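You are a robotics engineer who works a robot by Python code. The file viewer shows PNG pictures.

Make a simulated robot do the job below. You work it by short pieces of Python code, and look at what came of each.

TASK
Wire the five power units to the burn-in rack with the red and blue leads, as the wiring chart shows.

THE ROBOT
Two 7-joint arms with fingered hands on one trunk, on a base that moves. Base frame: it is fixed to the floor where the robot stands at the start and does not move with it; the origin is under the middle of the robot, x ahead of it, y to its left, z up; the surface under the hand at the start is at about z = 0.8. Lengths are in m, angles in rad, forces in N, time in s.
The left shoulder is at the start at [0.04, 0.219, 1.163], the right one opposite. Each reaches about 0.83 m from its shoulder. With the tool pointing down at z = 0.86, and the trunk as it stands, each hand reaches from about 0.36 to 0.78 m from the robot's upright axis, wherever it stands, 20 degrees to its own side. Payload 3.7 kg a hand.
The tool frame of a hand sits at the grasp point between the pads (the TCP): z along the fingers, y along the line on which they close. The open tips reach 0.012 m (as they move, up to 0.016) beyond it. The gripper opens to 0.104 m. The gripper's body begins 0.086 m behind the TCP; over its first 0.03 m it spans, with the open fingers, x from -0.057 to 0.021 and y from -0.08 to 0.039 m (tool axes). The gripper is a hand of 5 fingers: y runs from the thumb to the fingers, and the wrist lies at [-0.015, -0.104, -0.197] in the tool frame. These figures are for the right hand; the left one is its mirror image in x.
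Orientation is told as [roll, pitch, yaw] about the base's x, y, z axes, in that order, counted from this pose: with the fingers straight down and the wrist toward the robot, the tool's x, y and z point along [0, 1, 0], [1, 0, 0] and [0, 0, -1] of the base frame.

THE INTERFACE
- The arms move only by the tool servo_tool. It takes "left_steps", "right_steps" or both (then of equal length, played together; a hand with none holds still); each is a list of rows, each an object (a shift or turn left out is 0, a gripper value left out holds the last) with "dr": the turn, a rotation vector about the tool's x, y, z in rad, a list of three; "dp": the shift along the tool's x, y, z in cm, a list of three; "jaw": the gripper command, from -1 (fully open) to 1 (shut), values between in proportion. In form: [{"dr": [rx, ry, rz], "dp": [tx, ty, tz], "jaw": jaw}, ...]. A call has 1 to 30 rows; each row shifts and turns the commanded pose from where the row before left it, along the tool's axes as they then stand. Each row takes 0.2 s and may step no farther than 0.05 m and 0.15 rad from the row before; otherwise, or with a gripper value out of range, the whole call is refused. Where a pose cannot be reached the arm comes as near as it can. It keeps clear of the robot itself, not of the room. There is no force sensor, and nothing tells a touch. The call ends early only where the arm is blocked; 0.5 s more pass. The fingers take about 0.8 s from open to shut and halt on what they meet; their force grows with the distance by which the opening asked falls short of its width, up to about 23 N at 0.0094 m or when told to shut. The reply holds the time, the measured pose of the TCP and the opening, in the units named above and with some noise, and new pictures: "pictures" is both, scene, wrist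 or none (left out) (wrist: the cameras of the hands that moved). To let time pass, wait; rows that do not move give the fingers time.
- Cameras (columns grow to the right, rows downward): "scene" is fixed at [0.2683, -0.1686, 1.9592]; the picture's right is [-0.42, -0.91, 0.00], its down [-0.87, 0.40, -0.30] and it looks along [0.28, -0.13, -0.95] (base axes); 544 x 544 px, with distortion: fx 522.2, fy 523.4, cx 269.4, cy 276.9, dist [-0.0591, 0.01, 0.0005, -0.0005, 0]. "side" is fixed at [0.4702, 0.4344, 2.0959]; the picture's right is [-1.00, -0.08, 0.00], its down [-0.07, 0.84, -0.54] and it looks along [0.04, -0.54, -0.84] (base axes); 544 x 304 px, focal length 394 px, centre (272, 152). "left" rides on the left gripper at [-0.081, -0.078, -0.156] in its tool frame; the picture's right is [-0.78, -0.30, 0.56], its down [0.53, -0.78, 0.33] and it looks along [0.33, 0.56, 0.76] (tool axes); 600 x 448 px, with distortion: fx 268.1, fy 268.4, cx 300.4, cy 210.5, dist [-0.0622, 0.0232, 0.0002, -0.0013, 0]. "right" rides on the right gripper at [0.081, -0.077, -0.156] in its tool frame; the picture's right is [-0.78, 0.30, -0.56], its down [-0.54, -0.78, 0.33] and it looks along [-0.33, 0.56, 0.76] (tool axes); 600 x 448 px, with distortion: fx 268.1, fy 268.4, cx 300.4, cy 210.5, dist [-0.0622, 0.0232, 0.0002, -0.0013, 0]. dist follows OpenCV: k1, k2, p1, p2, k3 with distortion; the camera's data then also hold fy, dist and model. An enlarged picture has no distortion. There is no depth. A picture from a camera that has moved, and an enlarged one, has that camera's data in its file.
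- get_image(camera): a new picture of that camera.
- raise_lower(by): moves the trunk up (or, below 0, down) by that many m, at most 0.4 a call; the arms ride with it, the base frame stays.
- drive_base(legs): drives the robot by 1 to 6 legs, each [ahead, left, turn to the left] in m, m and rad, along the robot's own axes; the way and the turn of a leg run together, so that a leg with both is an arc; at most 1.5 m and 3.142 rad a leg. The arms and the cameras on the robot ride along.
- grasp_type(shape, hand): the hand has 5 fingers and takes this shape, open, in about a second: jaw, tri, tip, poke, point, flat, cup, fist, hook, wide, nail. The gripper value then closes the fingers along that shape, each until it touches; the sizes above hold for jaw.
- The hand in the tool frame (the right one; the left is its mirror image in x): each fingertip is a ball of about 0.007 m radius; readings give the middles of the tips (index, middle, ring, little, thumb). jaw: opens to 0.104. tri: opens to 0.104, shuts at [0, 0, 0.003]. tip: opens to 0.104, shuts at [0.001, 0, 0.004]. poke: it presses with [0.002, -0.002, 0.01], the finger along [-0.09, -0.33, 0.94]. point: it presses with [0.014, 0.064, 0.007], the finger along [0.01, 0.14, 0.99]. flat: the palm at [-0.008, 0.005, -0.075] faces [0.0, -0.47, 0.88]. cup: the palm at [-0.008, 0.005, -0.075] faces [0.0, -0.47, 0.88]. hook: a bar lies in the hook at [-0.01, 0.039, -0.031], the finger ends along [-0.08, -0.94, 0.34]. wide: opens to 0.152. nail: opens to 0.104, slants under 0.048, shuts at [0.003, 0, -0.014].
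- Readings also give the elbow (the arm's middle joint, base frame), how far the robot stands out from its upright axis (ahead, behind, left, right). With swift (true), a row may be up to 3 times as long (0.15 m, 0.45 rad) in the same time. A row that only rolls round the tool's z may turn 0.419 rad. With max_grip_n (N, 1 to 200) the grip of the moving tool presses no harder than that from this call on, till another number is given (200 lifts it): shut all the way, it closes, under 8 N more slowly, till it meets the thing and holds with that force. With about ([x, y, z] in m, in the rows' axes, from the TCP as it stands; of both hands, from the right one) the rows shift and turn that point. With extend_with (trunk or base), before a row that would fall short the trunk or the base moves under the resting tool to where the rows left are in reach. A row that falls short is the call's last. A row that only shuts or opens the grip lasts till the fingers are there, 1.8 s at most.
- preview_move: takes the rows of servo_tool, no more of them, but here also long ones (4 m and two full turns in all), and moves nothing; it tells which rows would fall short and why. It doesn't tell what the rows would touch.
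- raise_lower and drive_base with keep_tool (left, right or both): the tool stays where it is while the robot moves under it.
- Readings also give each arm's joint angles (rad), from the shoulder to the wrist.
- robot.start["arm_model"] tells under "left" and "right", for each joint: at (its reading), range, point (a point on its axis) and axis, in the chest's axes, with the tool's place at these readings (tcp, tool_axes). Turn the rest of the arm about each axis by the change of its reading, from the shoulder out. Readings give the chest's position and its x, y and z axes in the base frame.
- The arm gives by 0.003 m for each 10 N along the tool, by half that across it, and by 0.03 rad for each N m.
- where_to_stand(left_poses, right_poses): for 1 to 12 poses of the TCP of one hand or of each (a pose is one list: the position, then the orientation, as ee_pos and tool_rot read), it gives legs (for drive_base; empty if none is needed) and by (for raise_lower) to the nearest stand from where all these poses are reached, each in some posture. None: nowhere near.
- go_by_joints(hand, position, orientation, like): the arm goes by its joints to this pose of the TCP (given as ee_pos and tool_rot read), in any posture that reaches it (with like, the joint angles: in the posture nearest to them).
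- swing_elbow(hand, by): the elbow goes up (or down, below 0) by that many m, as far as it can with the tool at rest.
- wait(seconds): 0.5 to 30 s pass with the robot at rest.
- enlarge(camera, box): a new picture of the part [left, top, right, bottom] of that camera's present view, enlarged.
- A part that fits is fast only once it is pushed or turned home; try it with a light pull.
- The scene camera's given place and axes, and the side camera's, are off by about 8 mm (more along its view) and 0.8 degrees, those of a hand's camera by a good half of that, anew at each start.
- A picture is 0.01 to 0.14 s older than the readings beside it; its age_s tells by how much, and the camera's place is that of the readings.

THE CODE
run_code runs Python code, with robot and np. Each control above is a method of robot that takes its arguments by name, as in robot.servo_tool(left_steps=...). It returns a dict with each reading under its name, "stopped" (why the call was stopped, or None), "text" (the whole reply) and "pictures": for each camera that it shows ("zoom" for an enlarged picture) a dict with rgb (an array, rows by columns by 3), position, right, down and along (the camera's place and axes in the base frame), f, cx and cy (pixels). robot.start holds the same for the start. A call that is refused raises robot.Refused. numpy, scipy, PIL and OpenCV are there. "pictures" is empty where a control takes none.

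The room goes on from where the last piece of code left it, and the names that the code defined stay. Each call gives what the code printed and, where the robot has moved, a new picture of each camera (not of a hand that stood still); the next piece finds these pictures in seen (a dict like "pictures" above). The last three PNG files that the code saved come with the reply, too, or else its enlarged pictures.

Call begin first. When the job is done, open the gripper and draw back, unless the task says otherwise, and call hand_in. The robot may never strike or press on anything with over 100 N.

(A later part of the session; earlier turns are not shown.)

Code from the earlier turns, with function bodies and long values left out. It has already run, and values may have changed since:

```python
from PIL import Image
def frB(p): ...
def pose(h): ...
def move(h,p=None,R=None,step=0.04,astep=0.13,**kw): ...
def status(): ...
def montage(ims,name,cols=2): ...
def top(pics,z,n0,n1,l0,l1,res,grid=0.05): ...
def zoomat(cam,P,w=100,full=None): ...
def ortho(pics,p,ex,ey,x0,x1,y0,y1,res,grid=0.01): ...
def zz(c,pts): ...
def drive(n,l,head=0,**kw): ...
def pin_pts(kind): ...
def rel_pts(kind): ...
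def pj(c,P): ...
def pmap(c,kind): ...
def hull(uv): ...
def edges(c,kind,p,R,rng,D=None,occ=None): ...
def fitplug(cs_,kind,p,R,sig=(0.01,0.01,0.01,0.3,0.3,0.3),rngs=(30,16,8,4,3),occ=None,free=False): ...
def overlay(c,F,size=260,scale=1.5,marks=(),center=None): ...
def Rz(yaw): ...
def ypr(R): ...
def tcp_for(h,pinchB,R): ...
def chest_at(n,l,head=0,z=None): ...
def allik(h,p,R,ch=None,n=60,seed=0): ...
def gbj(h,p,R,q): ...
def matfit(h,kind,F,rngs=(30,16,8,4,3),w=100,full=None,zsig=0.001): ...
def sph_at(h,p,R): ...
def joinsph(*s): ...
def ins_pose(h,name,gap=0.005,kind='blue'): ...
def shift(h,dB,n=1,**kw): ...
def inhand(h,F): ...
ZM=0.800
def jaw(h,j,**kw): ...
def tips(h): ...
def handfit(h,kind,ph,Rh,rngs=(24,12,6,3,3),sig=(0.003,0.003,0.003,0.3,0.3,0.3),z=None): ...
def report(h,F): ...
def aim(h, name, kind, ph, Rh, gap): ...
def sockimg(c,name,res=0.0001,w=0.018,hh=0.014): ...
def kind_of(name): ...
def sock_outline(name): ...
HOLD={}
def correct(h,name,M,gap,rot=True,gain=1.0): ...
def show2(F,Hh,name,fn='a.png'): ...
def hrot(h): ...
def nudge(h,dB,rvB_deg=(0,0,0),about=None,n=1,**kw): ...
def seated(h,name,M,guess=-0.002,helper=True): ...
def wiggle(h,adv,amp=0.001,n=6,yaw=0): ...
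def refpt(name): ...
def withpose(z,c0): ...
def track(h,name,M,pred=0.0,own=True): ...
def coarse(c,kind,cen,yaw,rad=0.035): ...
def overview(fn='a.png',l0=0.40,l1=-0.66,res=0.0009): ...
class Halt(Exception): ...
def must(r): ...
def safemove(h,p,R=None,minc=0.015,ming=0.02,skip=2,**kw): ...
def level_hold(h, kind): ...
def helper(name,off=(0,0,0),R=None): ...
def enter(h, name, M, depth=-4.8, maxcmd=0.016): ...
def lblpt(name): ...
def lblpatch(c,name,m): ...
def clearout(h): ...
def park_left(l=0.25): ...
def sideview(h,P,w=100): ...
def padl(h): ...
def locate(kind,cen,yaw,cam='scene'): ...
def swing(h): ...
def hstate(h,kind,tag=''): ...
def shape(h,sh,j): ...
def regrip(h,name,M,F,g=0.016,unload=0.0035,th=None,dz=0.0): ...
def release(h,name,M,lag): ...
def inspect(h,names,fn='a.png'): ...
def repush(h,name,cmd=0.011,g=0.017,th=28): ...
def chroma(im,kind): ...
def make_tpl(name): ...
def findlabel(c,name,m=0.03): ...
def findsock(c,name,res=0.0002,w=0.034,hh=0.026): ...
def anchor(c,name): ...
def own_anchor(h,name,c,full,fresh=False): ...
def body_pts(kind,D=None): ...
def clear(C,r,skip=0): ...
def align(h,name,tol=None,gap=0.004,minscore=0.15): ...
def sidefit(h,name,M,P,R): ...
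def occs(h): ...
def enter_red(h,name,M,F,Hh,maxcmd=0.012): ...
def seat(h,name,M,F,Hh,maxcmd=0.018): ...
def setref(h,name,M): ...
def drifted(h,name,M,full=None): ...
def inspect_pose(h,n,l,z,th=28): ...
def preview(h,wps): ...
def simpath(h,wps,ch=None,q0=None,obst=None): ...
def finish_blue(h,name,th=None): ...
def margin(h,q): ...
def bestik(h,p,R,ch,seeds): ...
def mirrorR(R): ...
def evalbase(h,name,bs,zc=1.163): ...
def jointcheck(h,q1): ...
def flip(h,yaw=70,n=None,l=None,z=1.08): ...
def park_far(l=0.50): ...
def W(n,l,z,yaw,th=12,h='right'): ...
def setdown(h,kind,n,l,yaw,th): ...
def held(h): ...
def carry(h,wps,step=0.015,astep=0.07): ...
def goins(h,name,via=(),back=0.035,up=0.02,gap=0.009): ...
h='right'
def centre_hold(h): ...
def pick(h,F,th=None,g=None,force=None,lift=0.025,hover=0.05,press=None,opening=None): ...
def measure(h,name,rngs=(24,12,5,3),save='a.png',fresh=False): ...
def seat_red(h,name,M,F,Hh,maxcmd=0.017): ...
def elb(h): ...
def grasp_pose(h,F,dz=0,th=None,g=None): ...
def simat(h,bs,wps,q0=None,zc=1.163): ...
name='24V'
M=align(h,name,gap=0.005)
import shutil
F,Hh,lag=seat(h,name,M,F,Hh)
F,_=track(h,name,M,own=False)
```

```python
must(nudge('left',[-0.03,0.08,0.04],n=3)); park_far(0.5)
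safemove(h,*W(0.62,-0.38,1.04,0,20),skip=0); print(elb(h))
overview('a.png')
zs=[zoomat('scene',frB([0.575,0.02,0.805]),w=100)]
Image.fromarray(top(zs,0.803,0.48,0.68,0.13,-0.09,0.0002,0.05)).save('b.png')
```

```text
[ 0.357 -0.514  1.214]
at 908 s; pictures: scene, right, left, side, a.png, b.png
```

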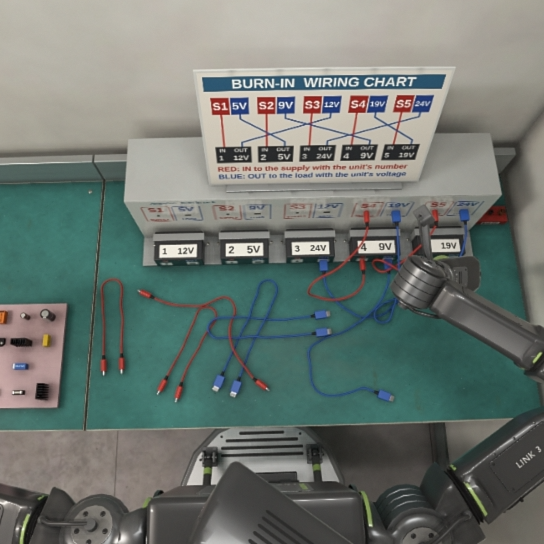

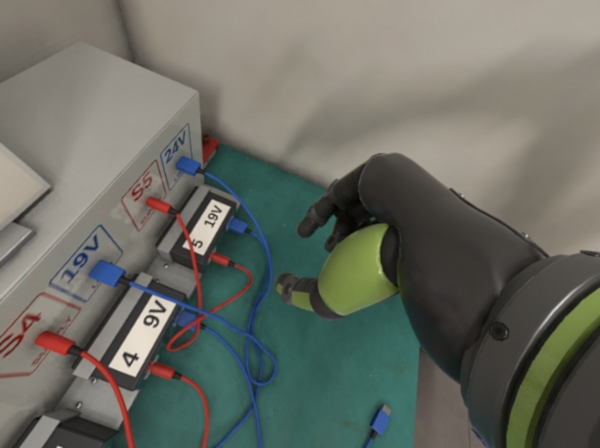

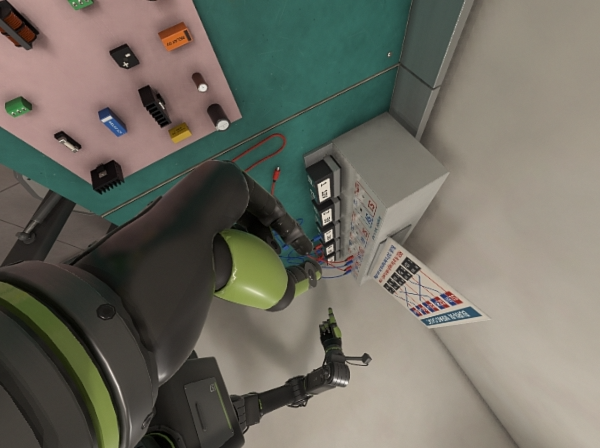

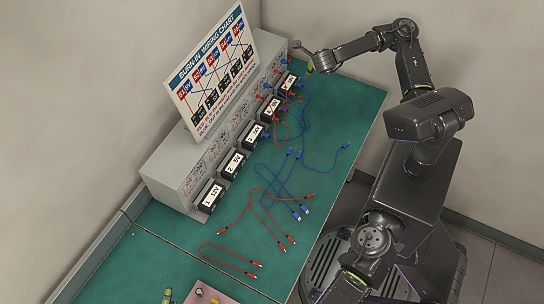

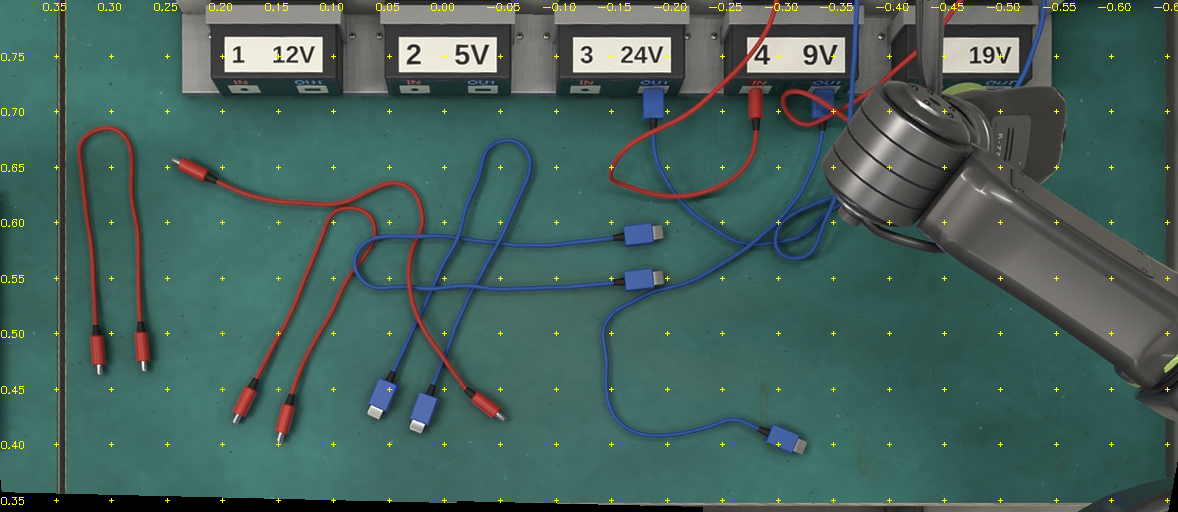

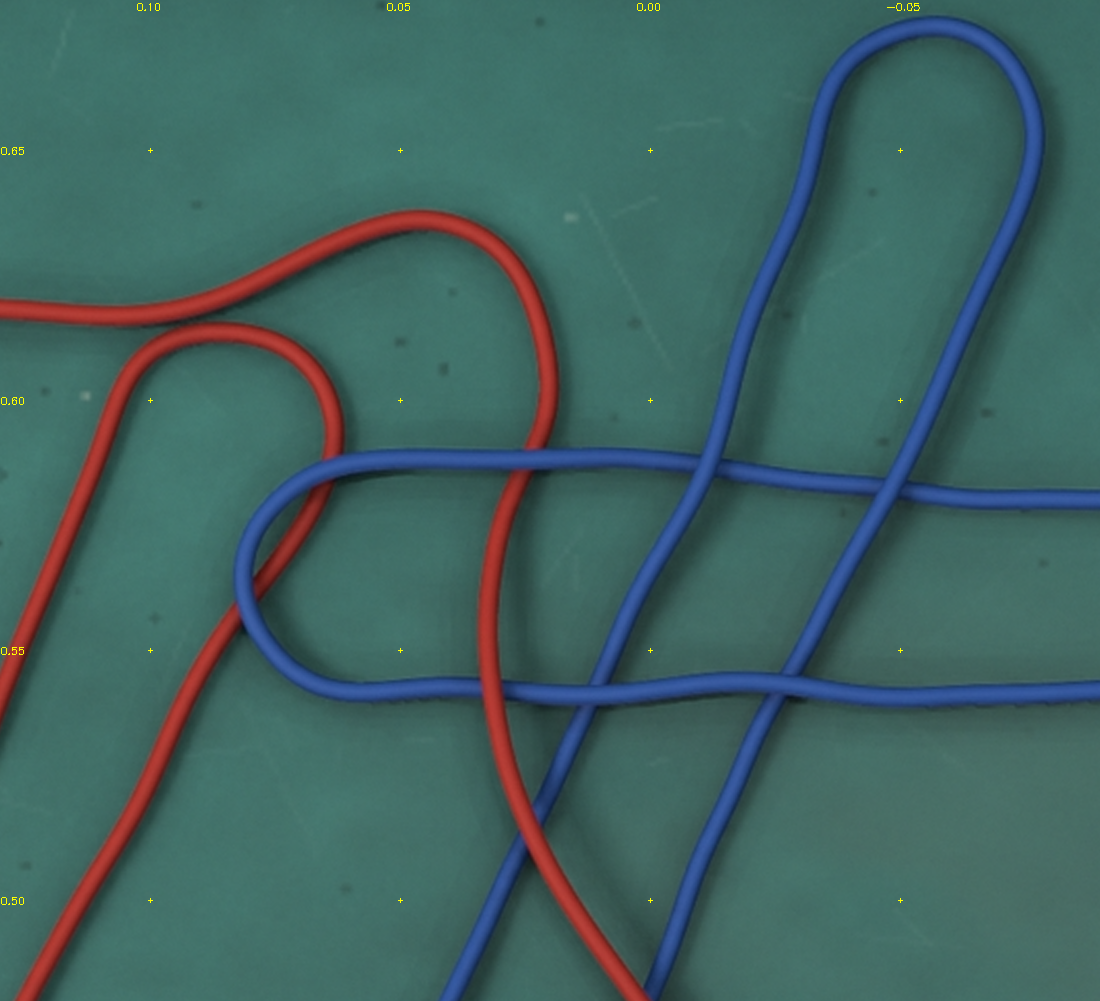

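```python
q0=[1.7,0.6,-2.1,1.6,-1.9,1.5,0]
wps=[W(0.59,-0.174,0.88,-84,27),W(0.59,-0.174,0.808,-84,27),W(0.60,-0.14,0.90,-70,27),W(0.68,-0.08,0.97,-50,27),W(0.62,0.08,0.99,10,27),W(0.46,0.25,0.90,65,27),W(0.55,0.225,0.81,40,27)]
for bs in[(0.08,0.15,0),(0.08,0.12,10),(0.1,0.12,0),(0.05,0.2,0)]:
    print(bs); simat('right',bs,wps,q0)
# height of the hanging red loop
c1=zoomat('scene',frB([0.64,-0.17,0.83]),w=91); c2=zoomat('side',frB([0.64,-0.17,0.83]),w=91)
ims=[]
for zz_ in(0.81,0.83,0.85):
    ims+= [top([c],zz_,0.57,0.70,-0.11,-0.25,0.0005,0.05) for c in(c1,c2)]
montage(ims,'a.png',2)
```

```text
(0.08, 0.15, 0)
    [ 0.59 -0.17  0.88] (0.0567, 'rack') err 0.0 margin 0.05 [ 1.57  0.34 -2.08  0.84 -1.38  1.96  0.49] elb [ 0.43 -0.16  1.15]
    [ 0.59 -0.17  0.81] (0.0234, 'table') err 0.0 margin 0.15 [ 1.41  0.25 -2.1   0.64 -1.41  1.86  0.42] elb [ 0.43 -0.13  1.1 ]
    [ 0.6  -0.14  0.9 ] (0.0464, 'table') err 0.0 margin 0.07 [ 1.64  0.32 -2.09  1.02 -1.44  1.94  0.43] elb [ 0.43 -0.15  1.18]
    [ 0.68 -0.08  0.97] (0.0648, 'rack') err 0.0 margin 0.06 [ 1.71  0.05 -2.12  0.69 -1.56  1.95 -0.04] elb [ 0.44 -0.07  1.2 ]
    [0.62 0.08 0.99] (0.0753, 'rack') err 0.0001 margin 0.36 [ 1.96  0.14 -2.05  1.65 -1.8   1.65 -0.14] elb [ 0.42 -0.09  1.28]
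    [0.46 0.25 0.9 ] (0.1154, 'table') err 0.0 margin 0.22 [ 1.86 -0.11 -2.1   2.07 -2.28  1.39 -0.15] elb [ 0.42 -0.02  1.24]
    [0.55 0.22 0.81] (0.0254, 'table') err 0.0 margin 0.21 [ 1.6  -0.19 -2.23  1.61 -2.21  1.41 -0.05] elb [0.43 0.01 1.16]
(0.08, 0.12, 10)
    [ 0.59 -0.17  0.88] (0.0567, 'rack') err 0.0002 margin 0.05 [ 1.59  0.61 -2.03  1.13 -1.36  1.96  0.69] elb [ 0.45 -0.21  1.16]
    [ 0.59 -0.17  0.81] (0.0234, 'table') err 0.0 margin 0.17 [ 1.44  0.54 -2.05  0.98 -1.39  1.84  0.64] elb [ 0.46 -0.18  1.12]
    [ 0.6  -0.14  0.9 ] (0.0464, 'table') err 0.0001 margin 0.05 [ 1.66  0.56 -2.06  1.25 -1.41  1.96  0.61] elb [ 0.46 -0.19  1.18]
    [ 0.68 -0.08  0.97] (0.0648, 'rack') err 0.0001 margin 0.05 [ 1.79  0.29 -2.16  0.98 -1.47  1.96  0.17] elb [ 0.47 -0.11  1.22]
    [0.62 0.08 0.99] (0.0753, 'rack') err 0.0 margin 0.3 [ 1.98  0.26 -2.09  1.75 -1.75  1.7  -0.03] elb [ 0.45 -0.1   1.28]
    [0.46 0.25 0.9 ] (0.1154, 'table') err 0.0 margin 0.21 [ 1.86 -0.06 -2.12  2.09 -2.22  1.46 -0.05] elb [0.45 0.   1.24]
    [0.55 0.22 0.81] (0.0254, 'table') err 0.0 margin 0.3 [ 1.61 -0.1  -2.24  1.64 -2.16  1.46  0.04] elb [0.46 0.02 1.17]
(0.1, 0.12, 0)
    [ 0.59 -0.17  0.88] (0.0567, 'rack') err 0.0 margin 0.05 [ 1.58  0.36 -2.05  1.   -1.34  1.96  0.63] elb [ 0.44 -0.19  1.16]
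    [ 0.59 -0.17  0.81] (0.0234, 'table') err 0.0 margin 0.15 [ 1.43  0.29 -2.08  0.84 -1.38  1.85  0.58] elb [ 0.45 -0.17  1.11]
    [ 0.6  -0.14  0.9 ] (0.0464, 'table') err 0.0 margin 0.05 [ 1.64  0.31 -2.06  1.13 -1.4   1.96  0.56] elb [ 0.45 -0.18  1.18]
    [ 0.68 -0.08  0.97] (0.0648, 'rack') err 0.0001 margin 0.05 [ 1.75  0.04 -2.14  0.81 -1.47  1.96  0.09] elb [ 0.46 -0.09  1.21]
    [0.62 0.08 0.99] (0.0753, 'rack') err 0.0 margin 0.35 [ 1.98  0.05 -2.05  1.65 -1.73  1.66 -0.07] elb [ 0.44 -0.1   1.28]
    [0.46 0.25 0.9 ] (0.1154, 'table') err 0.0 margin 0.17 [ 1.89 -0.23 -2.08  2.02 -2.2   1.39 -0.09] elb [ 0.43 -0.01  1.25]
    [0.55 0.22 0.81] (0.0254, 'table') err 0.0 margin 0.1 [ 1.63 -0.31 -2.25  1.56 -2.13  1.41 -0.01] elb [0.44 0.01 1.17]
(0.05, 0.2, 0)
    [ 0.59 -0.17  0.88] (0.0567, 'rack') err 0.0001 margin 0.05 [ 1.49  0.25 -2.1   0.44 -1.47  1.96  0.17] elb [ 0.4  -0.08  1.13]
    [ 0.59 -0.17  0.81] (0.0234, 'table') err 0.0093 margin 0.03 [ 1.24  0.01 -2.13  0.08 -1.5   1.87 -0.08] elb [ 0.39 -0.05  1.08]
    [ 0.6  -0.14  0.9 ] (0.0464, 'table') err 0.026 margin 0.03 [ 1.43  0.02 -2.14  0.08 -1.59  1.96 -0.18] elb [ 0.4  -0.01  1.11]
    [ 0.68 -0.08  0.97] (0.0648, 'rack') err 0.0227 margin 0.03 [ 1.56 -0.1  -2.14  0.08 -1.7   1.88 -0.45] elb [0.4  0.03 1.15]
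    [0.62 0.08 0.99] (0.0753, 'rack') err 0.1345 margin 0.03 [ 1.6  -0.35 -1.57  0.08 -2.28  1.65 -1.12] elb [0.38 0.11 1.17]
    [0.46 0.25 0.9 ] (0.1154, 'table') err 0.2761 margin 0.03 [ 1.44 -0.35 -1.67  0.08 -1.57  1.19 -2.16] elb [0.38 0.11 1.13]
    [0.55 0.22 0.81] (0.0254, 'table') err 0.2655 margin 0.03 [ 1.21 -0.35 -1.97  0.08 -1.83  0.97 -1.4 ] elb [0.36 0.11 1.06]
at 908 s; pictures: a.png
```

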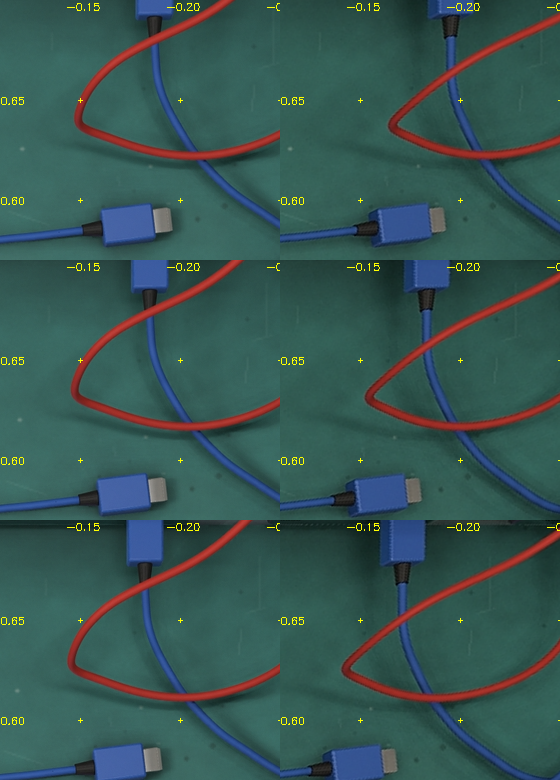

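```python
safemove('left',frB([0.60,0.42,1.10]),skip=0)
drive(0.085,-0.03,0); drive(0.085,0.11,5); status()
F=locate('blue',[0.592,-0.174],-84)
safemove(h,*W(0.56,-0.18,0.95,-60,27),skip=0); jaw(h,0.56)
LAT=-0.014
try: safemove(h,*grasp_pose(h,F,0.05,27),skip=0); safemove(h,*grasp_pose(h,F,0.018,27),skip=0,minc=0.003)
finally: LAT=0
safemove(h,*grasp_pose(h,F,0.016,27),skip=0,minc=0.003,step=0.006)
F=matfit(h,'blue',F,rngs=(40,20,8,4,3)); Image.fromarray(overlay(F['cams'][0],F,440,1.1)).save('a.png'); print(tips(h))
```

```text
left B [0.5    0.5962 1.1001] z [ 0.48 -0.86  0.18] x [-0.85 -0.51 -0.12] gap 0.0075 tip elb [0.102 0.65  1.162] q [ 1.04  1.57 -1.02  1.32  2.66 -1.35  1.57]
right B [ 0.5834 -0.1998  1.0418] z [ 0.34  0.02 -0.94] x [0.94 0.08 0.34] gap 0.0298 tip elb [ 0.336 -0.353  1.214] q [ 1.9   1.04 -1.76  2.05 -2.03  1.94 -0.59]
base B [0.0874 0.1125] head 4.9 chest z 1.1602 t 914.2
Traceback (most recent call last):
  File "code149", line 3, in <module>
    F=locate('blue',[0.592,-0.174],-84)
  File "code55", line 2, in locate
    z=zoomat(cam,frB([*cen,0.805]),91 if cam in('scene','side') else 130); F=coarse(z,kind,cen,yaw)
                                                                             ~~~~~~^^^^^^^^^^^^^^^^
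  File "code41", line 11, in coarse
    if n<2: raise RuntimeError('no plug seen')
            ^^^^^^^^^^^^^^^^^^^^^^^^^^^^^^^^^^
RuntimeError: no plug seen
at 914 s; pictures: scene, right, left, side, 2437_zoom.png
```

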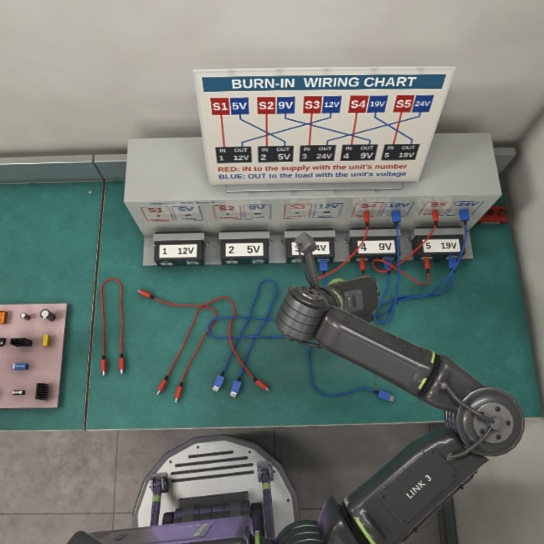

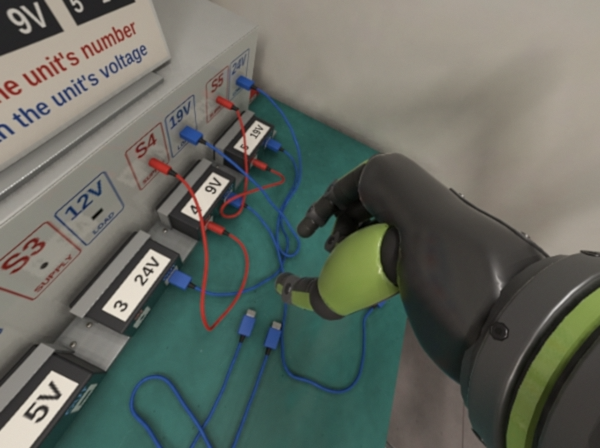

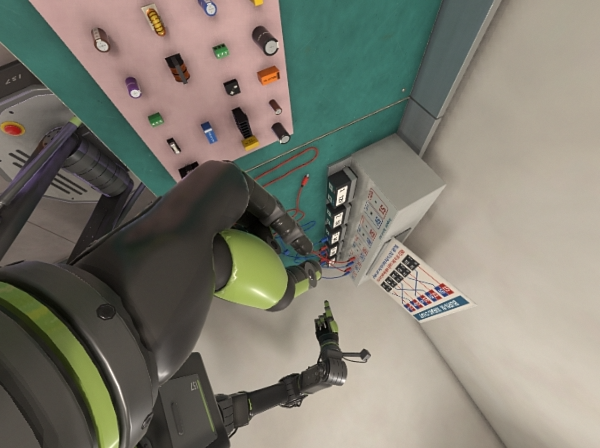

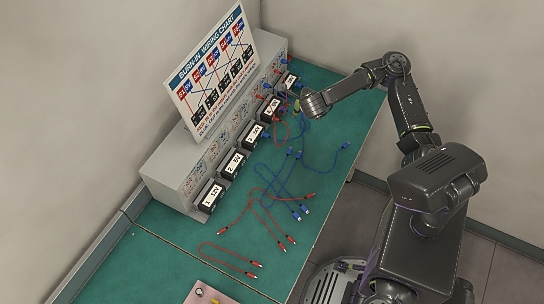

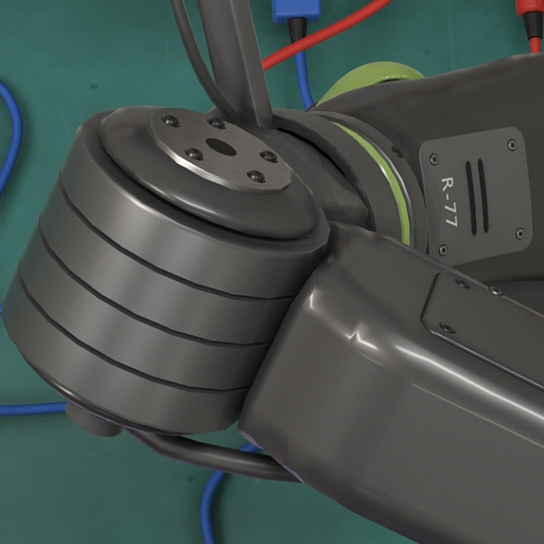

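```python
F=locate('blue',[0.592,-0.174],-84,'right')
safemove(h,*W(0.56,-0.18,0.95,-60,27),skip=0); jaw(h,0.56)
LAT=-0.016
try: safemove(h,*grasp_pose(h,F,0.06,27),skip=0); safemove(h,*grasp_pose(h,F,0.018,27),skip=0,minc=0.003,step=0.012)
finally: LAT=0
safemove(h,*grasp_pose(h,F,0.016,27),skip=0,minc=0.003,step=0.006)
F=matfit(h,'blue',F,rngs=(40,20,8,4,3)); Image.fromarray(overlay(F['cams'][0],F,440,1.1)).save('a.png'); print(tips(h))
```

```text
located [ 0.5914 -0.1863  0.8048] [-83.   -0.1   0.7] [83] [0.12]
mat fit [ 0.5903 -0.1875  0.8058] [-83.4   0.6  -0.3] [126] [0.09]
gap 0.0218 idx [-0.0001  0.0191  0.0038] th [ 0.0005 -0.0188  0.0032]
at 922 s; pictures: scene, right, side, a.png
```

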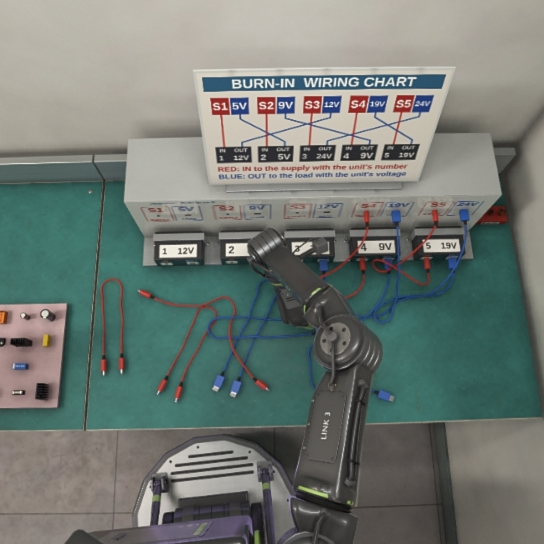

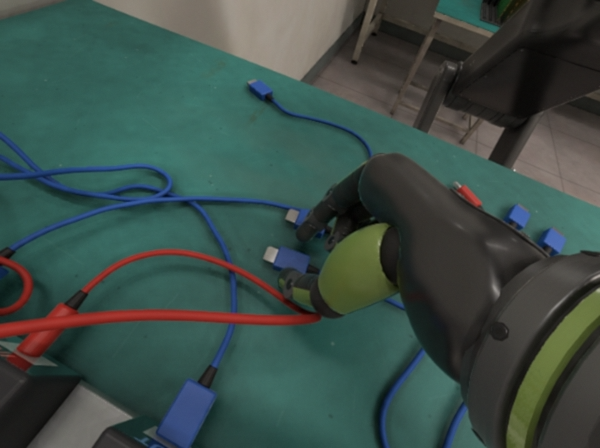

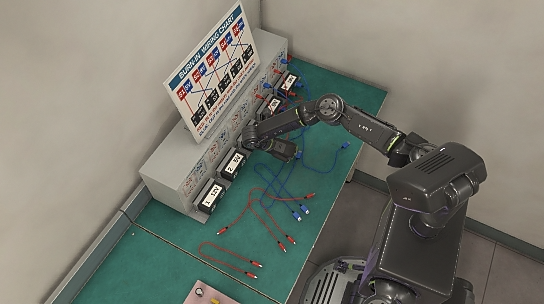

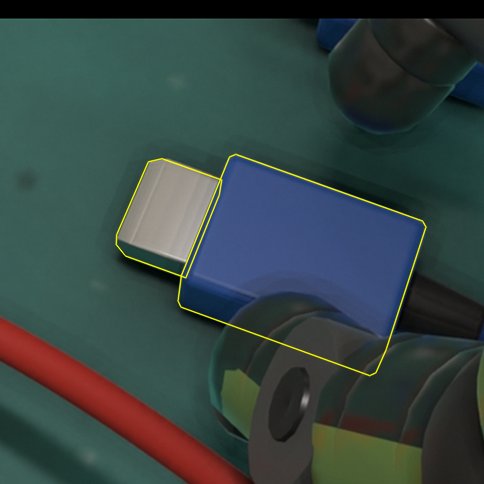

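```python
H=pick(h,F,th=27,hover=0.016,opening=0.56,lift=0.02)
carry(h,[W(0.585,-0.165,0.88,-80,27),W(0.61,-0.14,0.92,-70,27),W(0.665,-0.10,0.96,-55,27)],step=0.015)
Image.fromarray(zoomat('side',frB([0.59,-0.0,0.84]),w=110)['rgb']).save('b.png')
```

```text
mat fit [ 0.5912 -0.188   0.8055] [-83.4   0.6  -0.4] [127] [0.11]
mat fit [ 0.5925 -0.1885  0.8053] [-83.6   0.5  -0.4] [135] [0.13]
pad-shoulder in plug axes [-12.    1.7   2.2] pad z 0.8087
plug [ 0.5928 -0.1892  0.8237] ypr [-81.3  -0.1  -1.4] n [100] [0.18] idx in plug [-14.7 -13.5   3.2] thumb [-13.9  15.1   4.4] gap 0.013
at 933 s; pictures: scene, right, side, a.png, b.png
```

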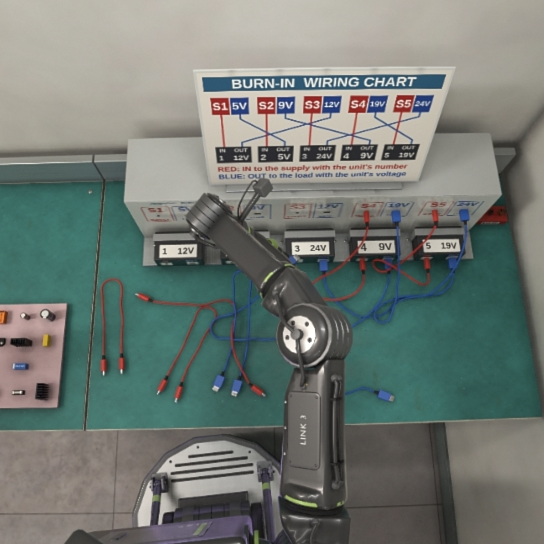

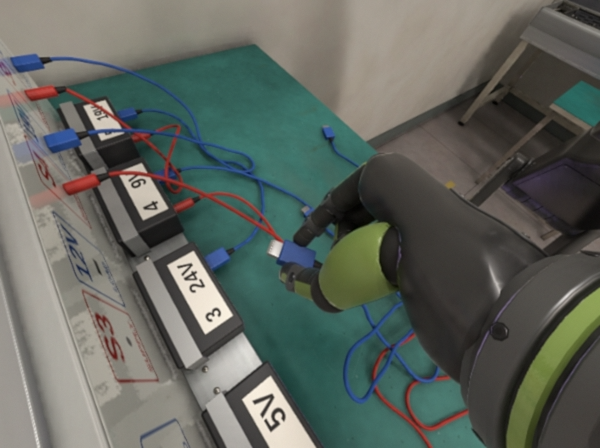

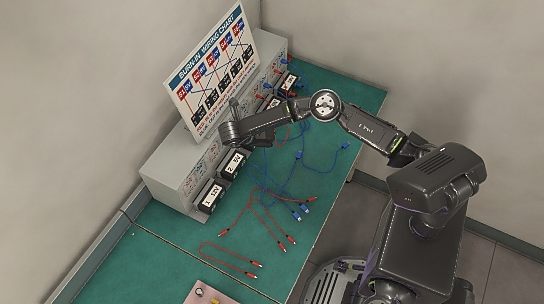

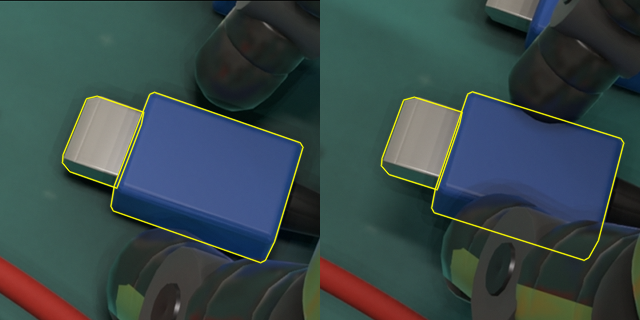

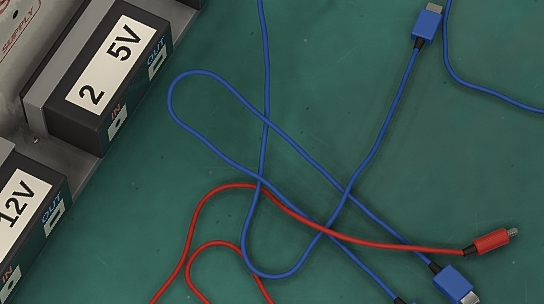

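```python
carry(h,[W(0.65,-0.10,0.87,-55,27)]); setdown(h,'blue',0.648,-0.098,-55,27)
safemove(h,*W(0.58,-0.14,0.98,-30,20),skip=0)
drive(-0.07,0.14,0); status(); overview(l0=0.36,l1=-0.36,res=0.0007)
```

```text
left B [0.3823 0.587  1.0998] z [ 0.4  -0.9   0.18] x [-0.9  -0.43 -0.12] gap 0.0075 tip elb [-0.01   0.677  1.164] q [ 1.04  1.57 -1.02  1.32  2.66 -1.35  1.57]
right B [ 0.3974 -0.1527  0.9845] z [ 0.28 -0.2  -0.94] x [ 0.77 -0.54  0.34] gap 0.0253 tip elb [ 0.22  -0.24   1.272] q [ 2.02  0.58 -2.18  1.74 -1.51  1.85  0.16]
base B [-0.0694  0.1375] head -0.1 chest z 1.1607 t 947.9
at 948 s; pictures: scene, right, left, side, a.png
```

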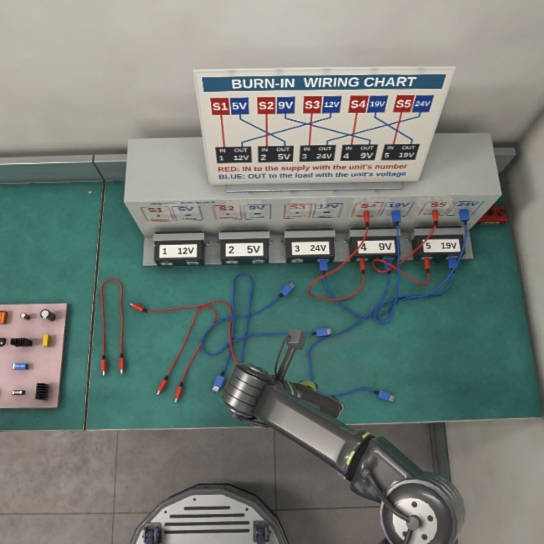

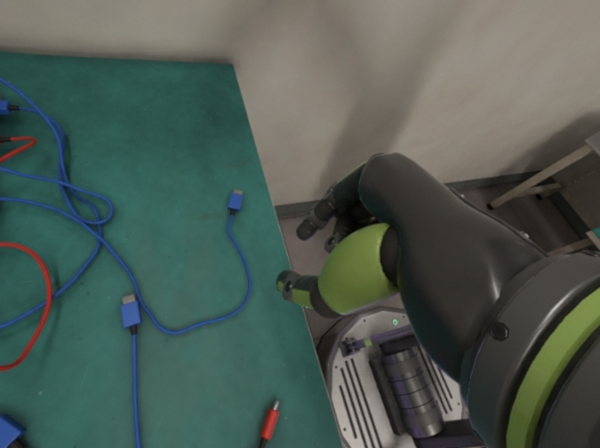

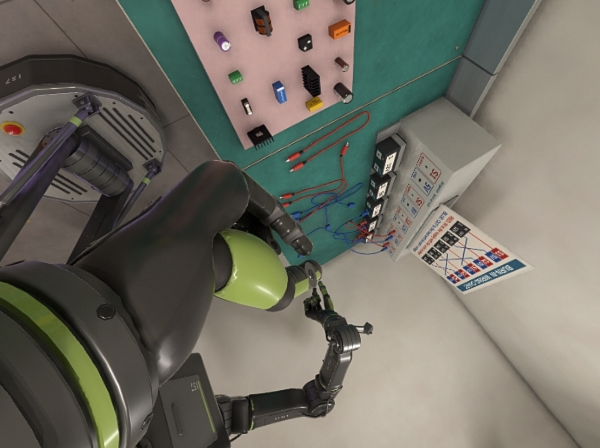

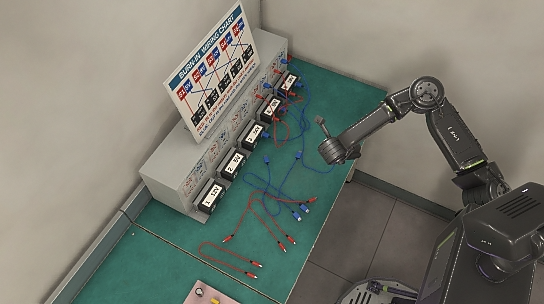

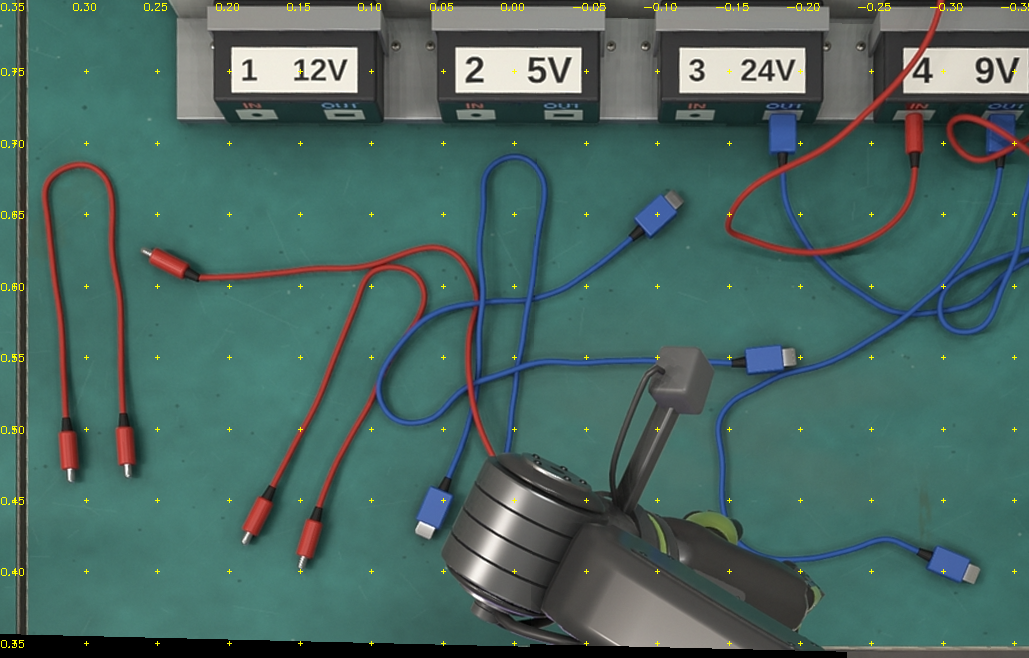

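```python
safemove(h,*W(0.42,-0.02,0.92,-20,12),skip=0)
F=locate('blue',[0.43,0.02],160,'right')
REV=180
try: H=pick(h,F,th=12,lift=0.018,opening=0.55)
finally: REV=0
print(tips(h)); status()
```

```text
located [0.4238 0.0189 0.8048] [165.6  -0.6  -0.7] [105] [0.14]
mat fit [0.4226 0.0184 0.8051] [165.8   0.3   0.1] [139] [0.09]
mat fit [0.4236 0.019  0.8056] [165.9   0.4   0.1] [149] [0.16]
pad-shoulder in plug axes [-11.8   0.7   4.2] pad z 0.8088
plug [0.4244 0.02   0.8213] ypr [166.6  -0.3   0.2] n [103] [0.17] idx in plug [-14.2  13.2   3.9] thumb [-13.7 -15.    4.5] gap 0.012
gap 0.0120 idx [0.0018 0.0126 0.0034] th [ 0.0011 -0.0156  0.0028]
left B [0.383  0.587  1.0993] z [ 0.41 -0.9   0.18] x [-0.9  -0.43 -0.12] gap 0.0075 tip elb [-0.012  0.672  1.159] q [ 1.04  1.57 -1.02  1.33  2.65 -1.35  1.58]
right B [0.4358 0.0167 0.8281] z [ 0.2  -0.05 -0.98] x [ 0.95 -0.24  0.21] gap 0.012 tip elb [ 0.29  -0.102  1.161] q [ 1.62  0.12 -2.12  1.35 -1.65  1.67 -0.03]
base B [-0.0694  0.1375] head -0.1 chest z 1.1579 t 955.9
at 956 s; pictures: scene, right, side, a.png
```

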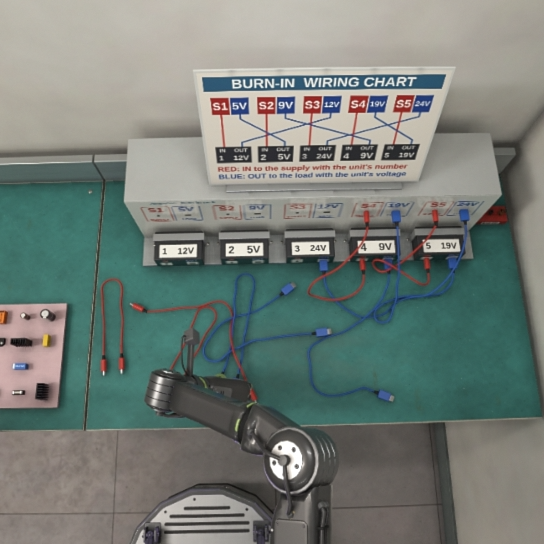

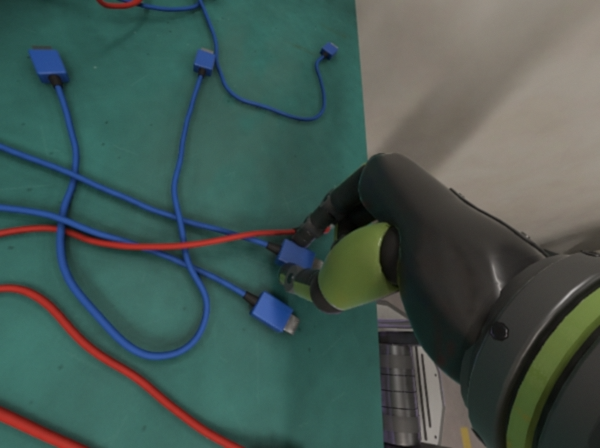

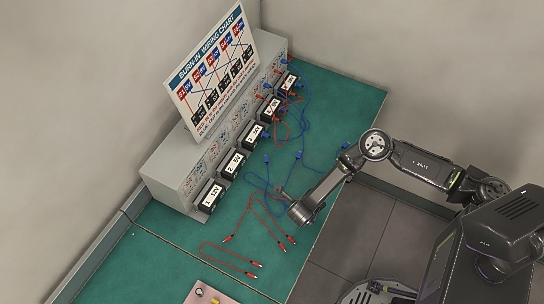

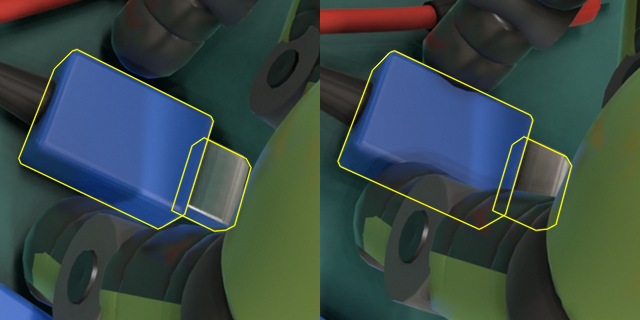

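```python
carry(h,[W(0.345,0.035,0.826,-10,12)],step=0.01)
Image.fromarray(zoomat('side',frB([0.52,0.0,0.80]),w=130)['rgb']).save('b.png')
```

```text
at 959 s; pictures: scene, right, side, b.png
```

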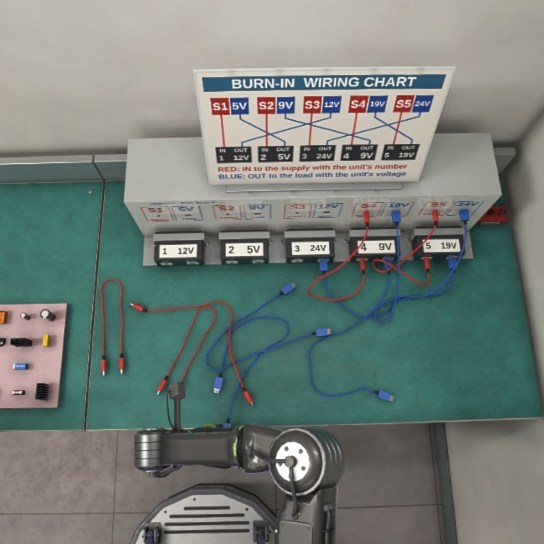

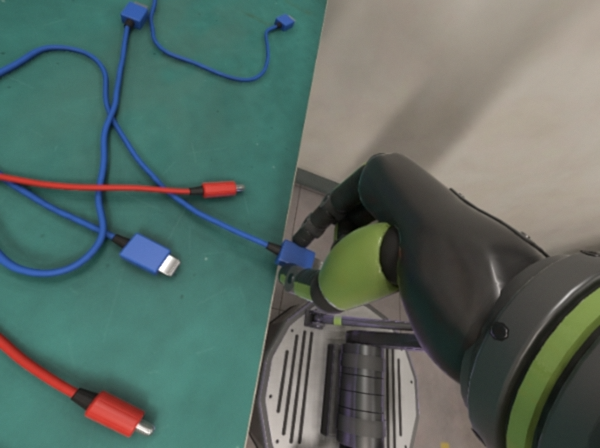

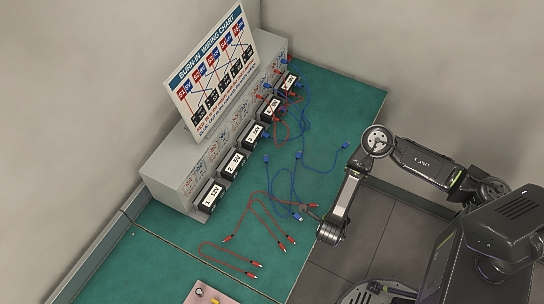

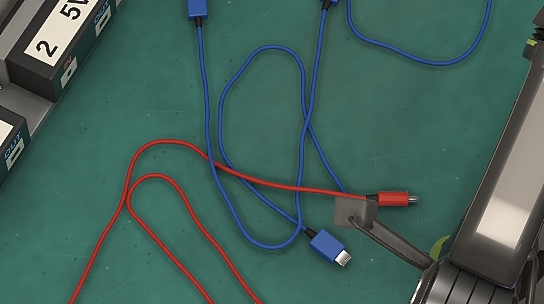

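```python
carry(h,[W(0.44,0.018,0.822,-12,12)],step=0.01)
must(move(h,*W(0.437,0.018,ZM+0.0095,-12,12),step=0.005)); jaw(h,0.55); must(nudge(h,[0,0,0.06],n=4))
safemove(h,*W(0.45,-0.2,0.98,-30,20),skip=0)
overview(l0=0.36,l1=-0.36,res=0.0007)
```

```text
at 967 s; pictures: scene, right, side, a.png
```

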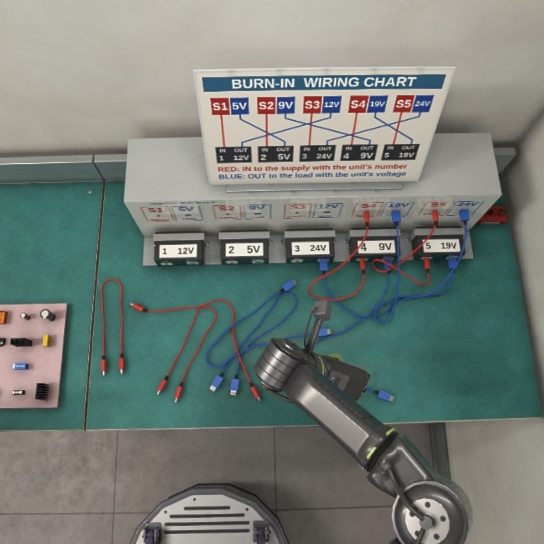

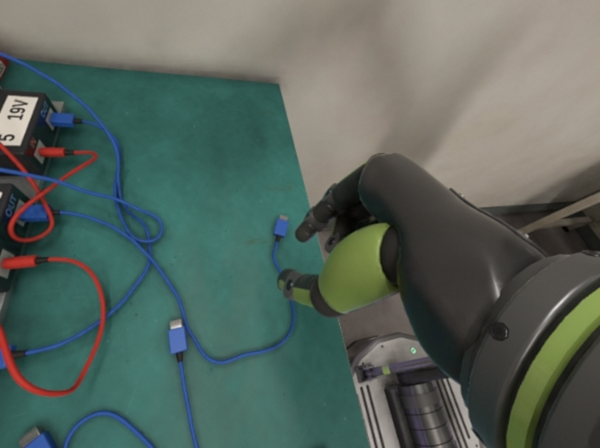

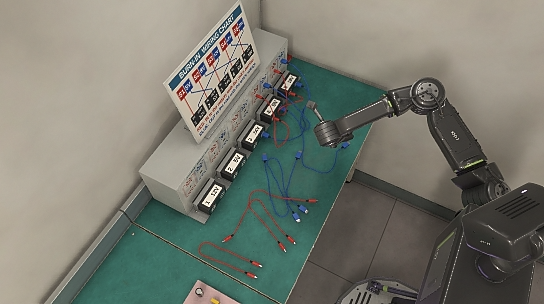

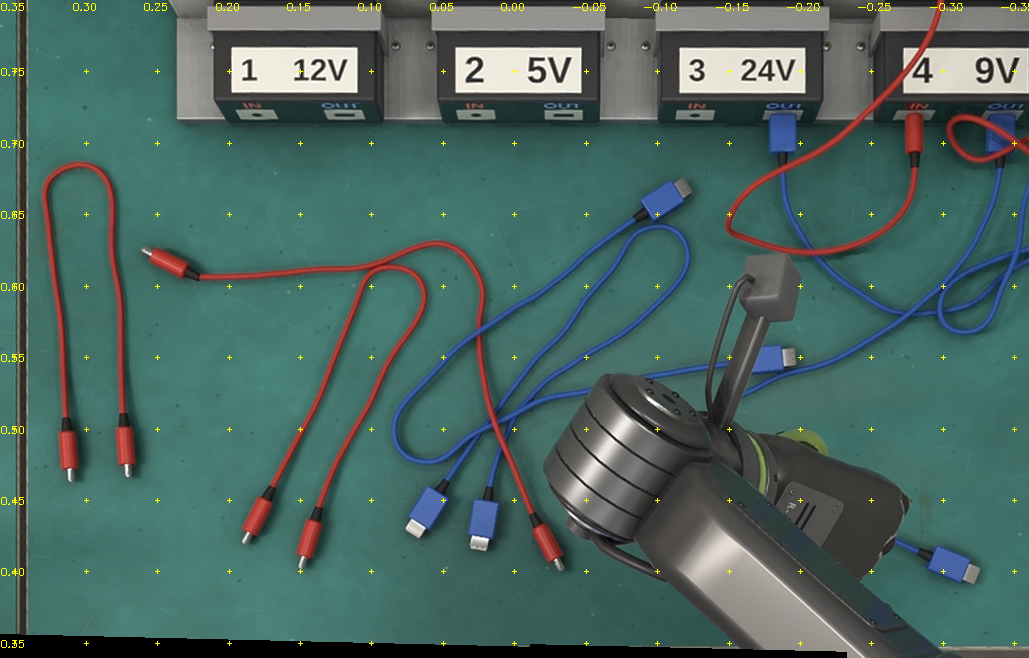

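```python
drive(0.085,0.11,5)
safemove(h,*W(0.62,-0.09,0.92,-50,27),skip=0)
F=locate('blue',[0.66,-0.103],-55,'right')
safemove(h,*grasp_pose(h,F,0.05,27),skip=0); F=matfit(h,'blue',F,rngs=(40,20,8,4,3))
z=zoomat(h,F['p'],w=170); Image.fromarray(top([z],0.803,0.59,0.71,-0.04,-0.16,0.0002,0.02)).save('a.png')
simpath(h,[grasp_pose(h,F,0,27)])
```

```text
located [ 0.6668 -0.1157  0.8048] [-57.4   0.3   0.5] [100] [0.13]
mat fit [ 0.6663 -0.1154  0.8047] [-57.3   0.1  -0.1] [91] [0.09]
    [ 0.66 -0.1   0.81] (0.0048, 'units') 0.46 0.0 [ 1.43  0.1  -2.18  0.65 -1.51  1.78  0.21]
at 972 s; pictures: scene, right, left, side, a.png
```

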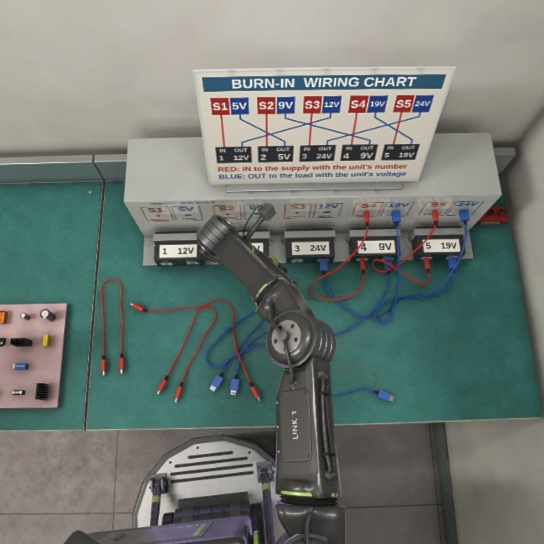

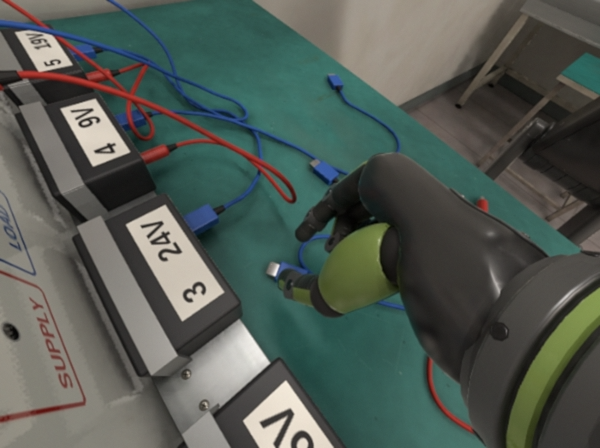

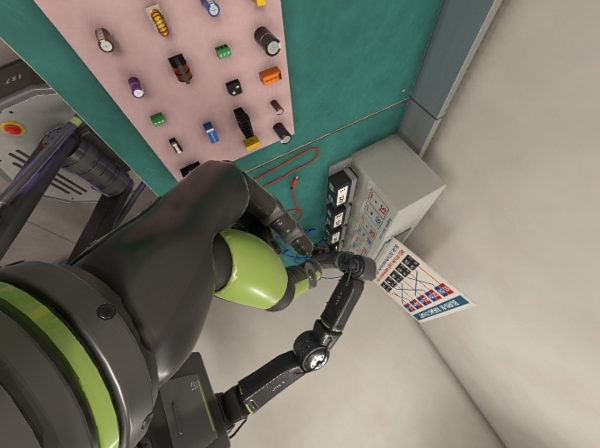

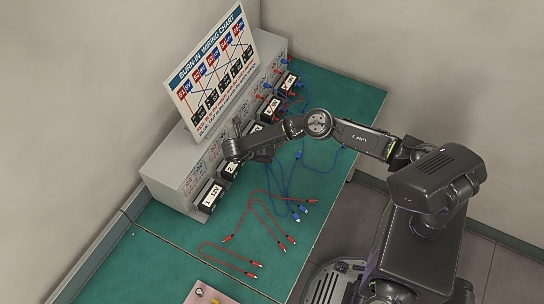

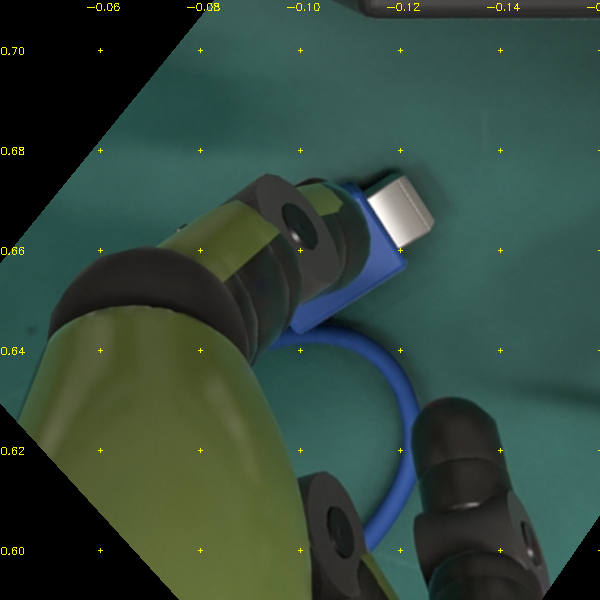

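```python
jaw(h,0.56); must(move(h,*grasp_pose(h,F,0.016,27,0.007),step=0.01)); F=matfit(h,'blue',F,rngs=(20,8,4,3))
must(move(h,*grasp_pose(h,F,0.008,27,0.007),step=0.005)); F=matfit(h,'blue',F,rngs=(12,6,3))
must(move(h,*grasp_pose(h,F,-0.0005,27,0.007),step=0.004)); p,R=pose(h); HOLD[h]=inhand(h,F)
jaw(h,1,max_grip_n=12); must(nudge(h,[-0.005,0.003,0.025],n=4)); centre_hold(h)
H=handfit(h,'blue',*HOLD[h],sig=(0.002,0.002,0.001,0.03,0.02,0.15)); HOLD[h]=inhand(h,H); report(h,H)
Image.fromarray(overlay(H['cams'][0],H,440,1.0)).save('a.png')
if not held(h): raise Halt('not held')
carry(h,[W(0.64,-0.06,0.88,-40,27),W(0.63,0.04,0.93,-5,27),W(0.58,0.16,0.92,35,27),W(0.50,0.27,0.87,70,27)],step=0.02,astep=0.09)
```

```text
mat fit [ 0.6665 -0.1157  0.8053] [-57.5   0.2  -0. ] [93] [0.09]
mat fit [ 0.6664 -0.1157  0.8058] [-57.5   0.4  -0.1] [106] [0.11]
plug [ 0.662  -0.1111  0.8286] ypr [-56.3  -0.1   0. ] n [74] [0.11] idx in plug [ -4.1 -12.    3.7] thumb [-5.2 17.6  4.9] gap 0.0105
at 985 s; pictures: scene, right, side, a.png
```

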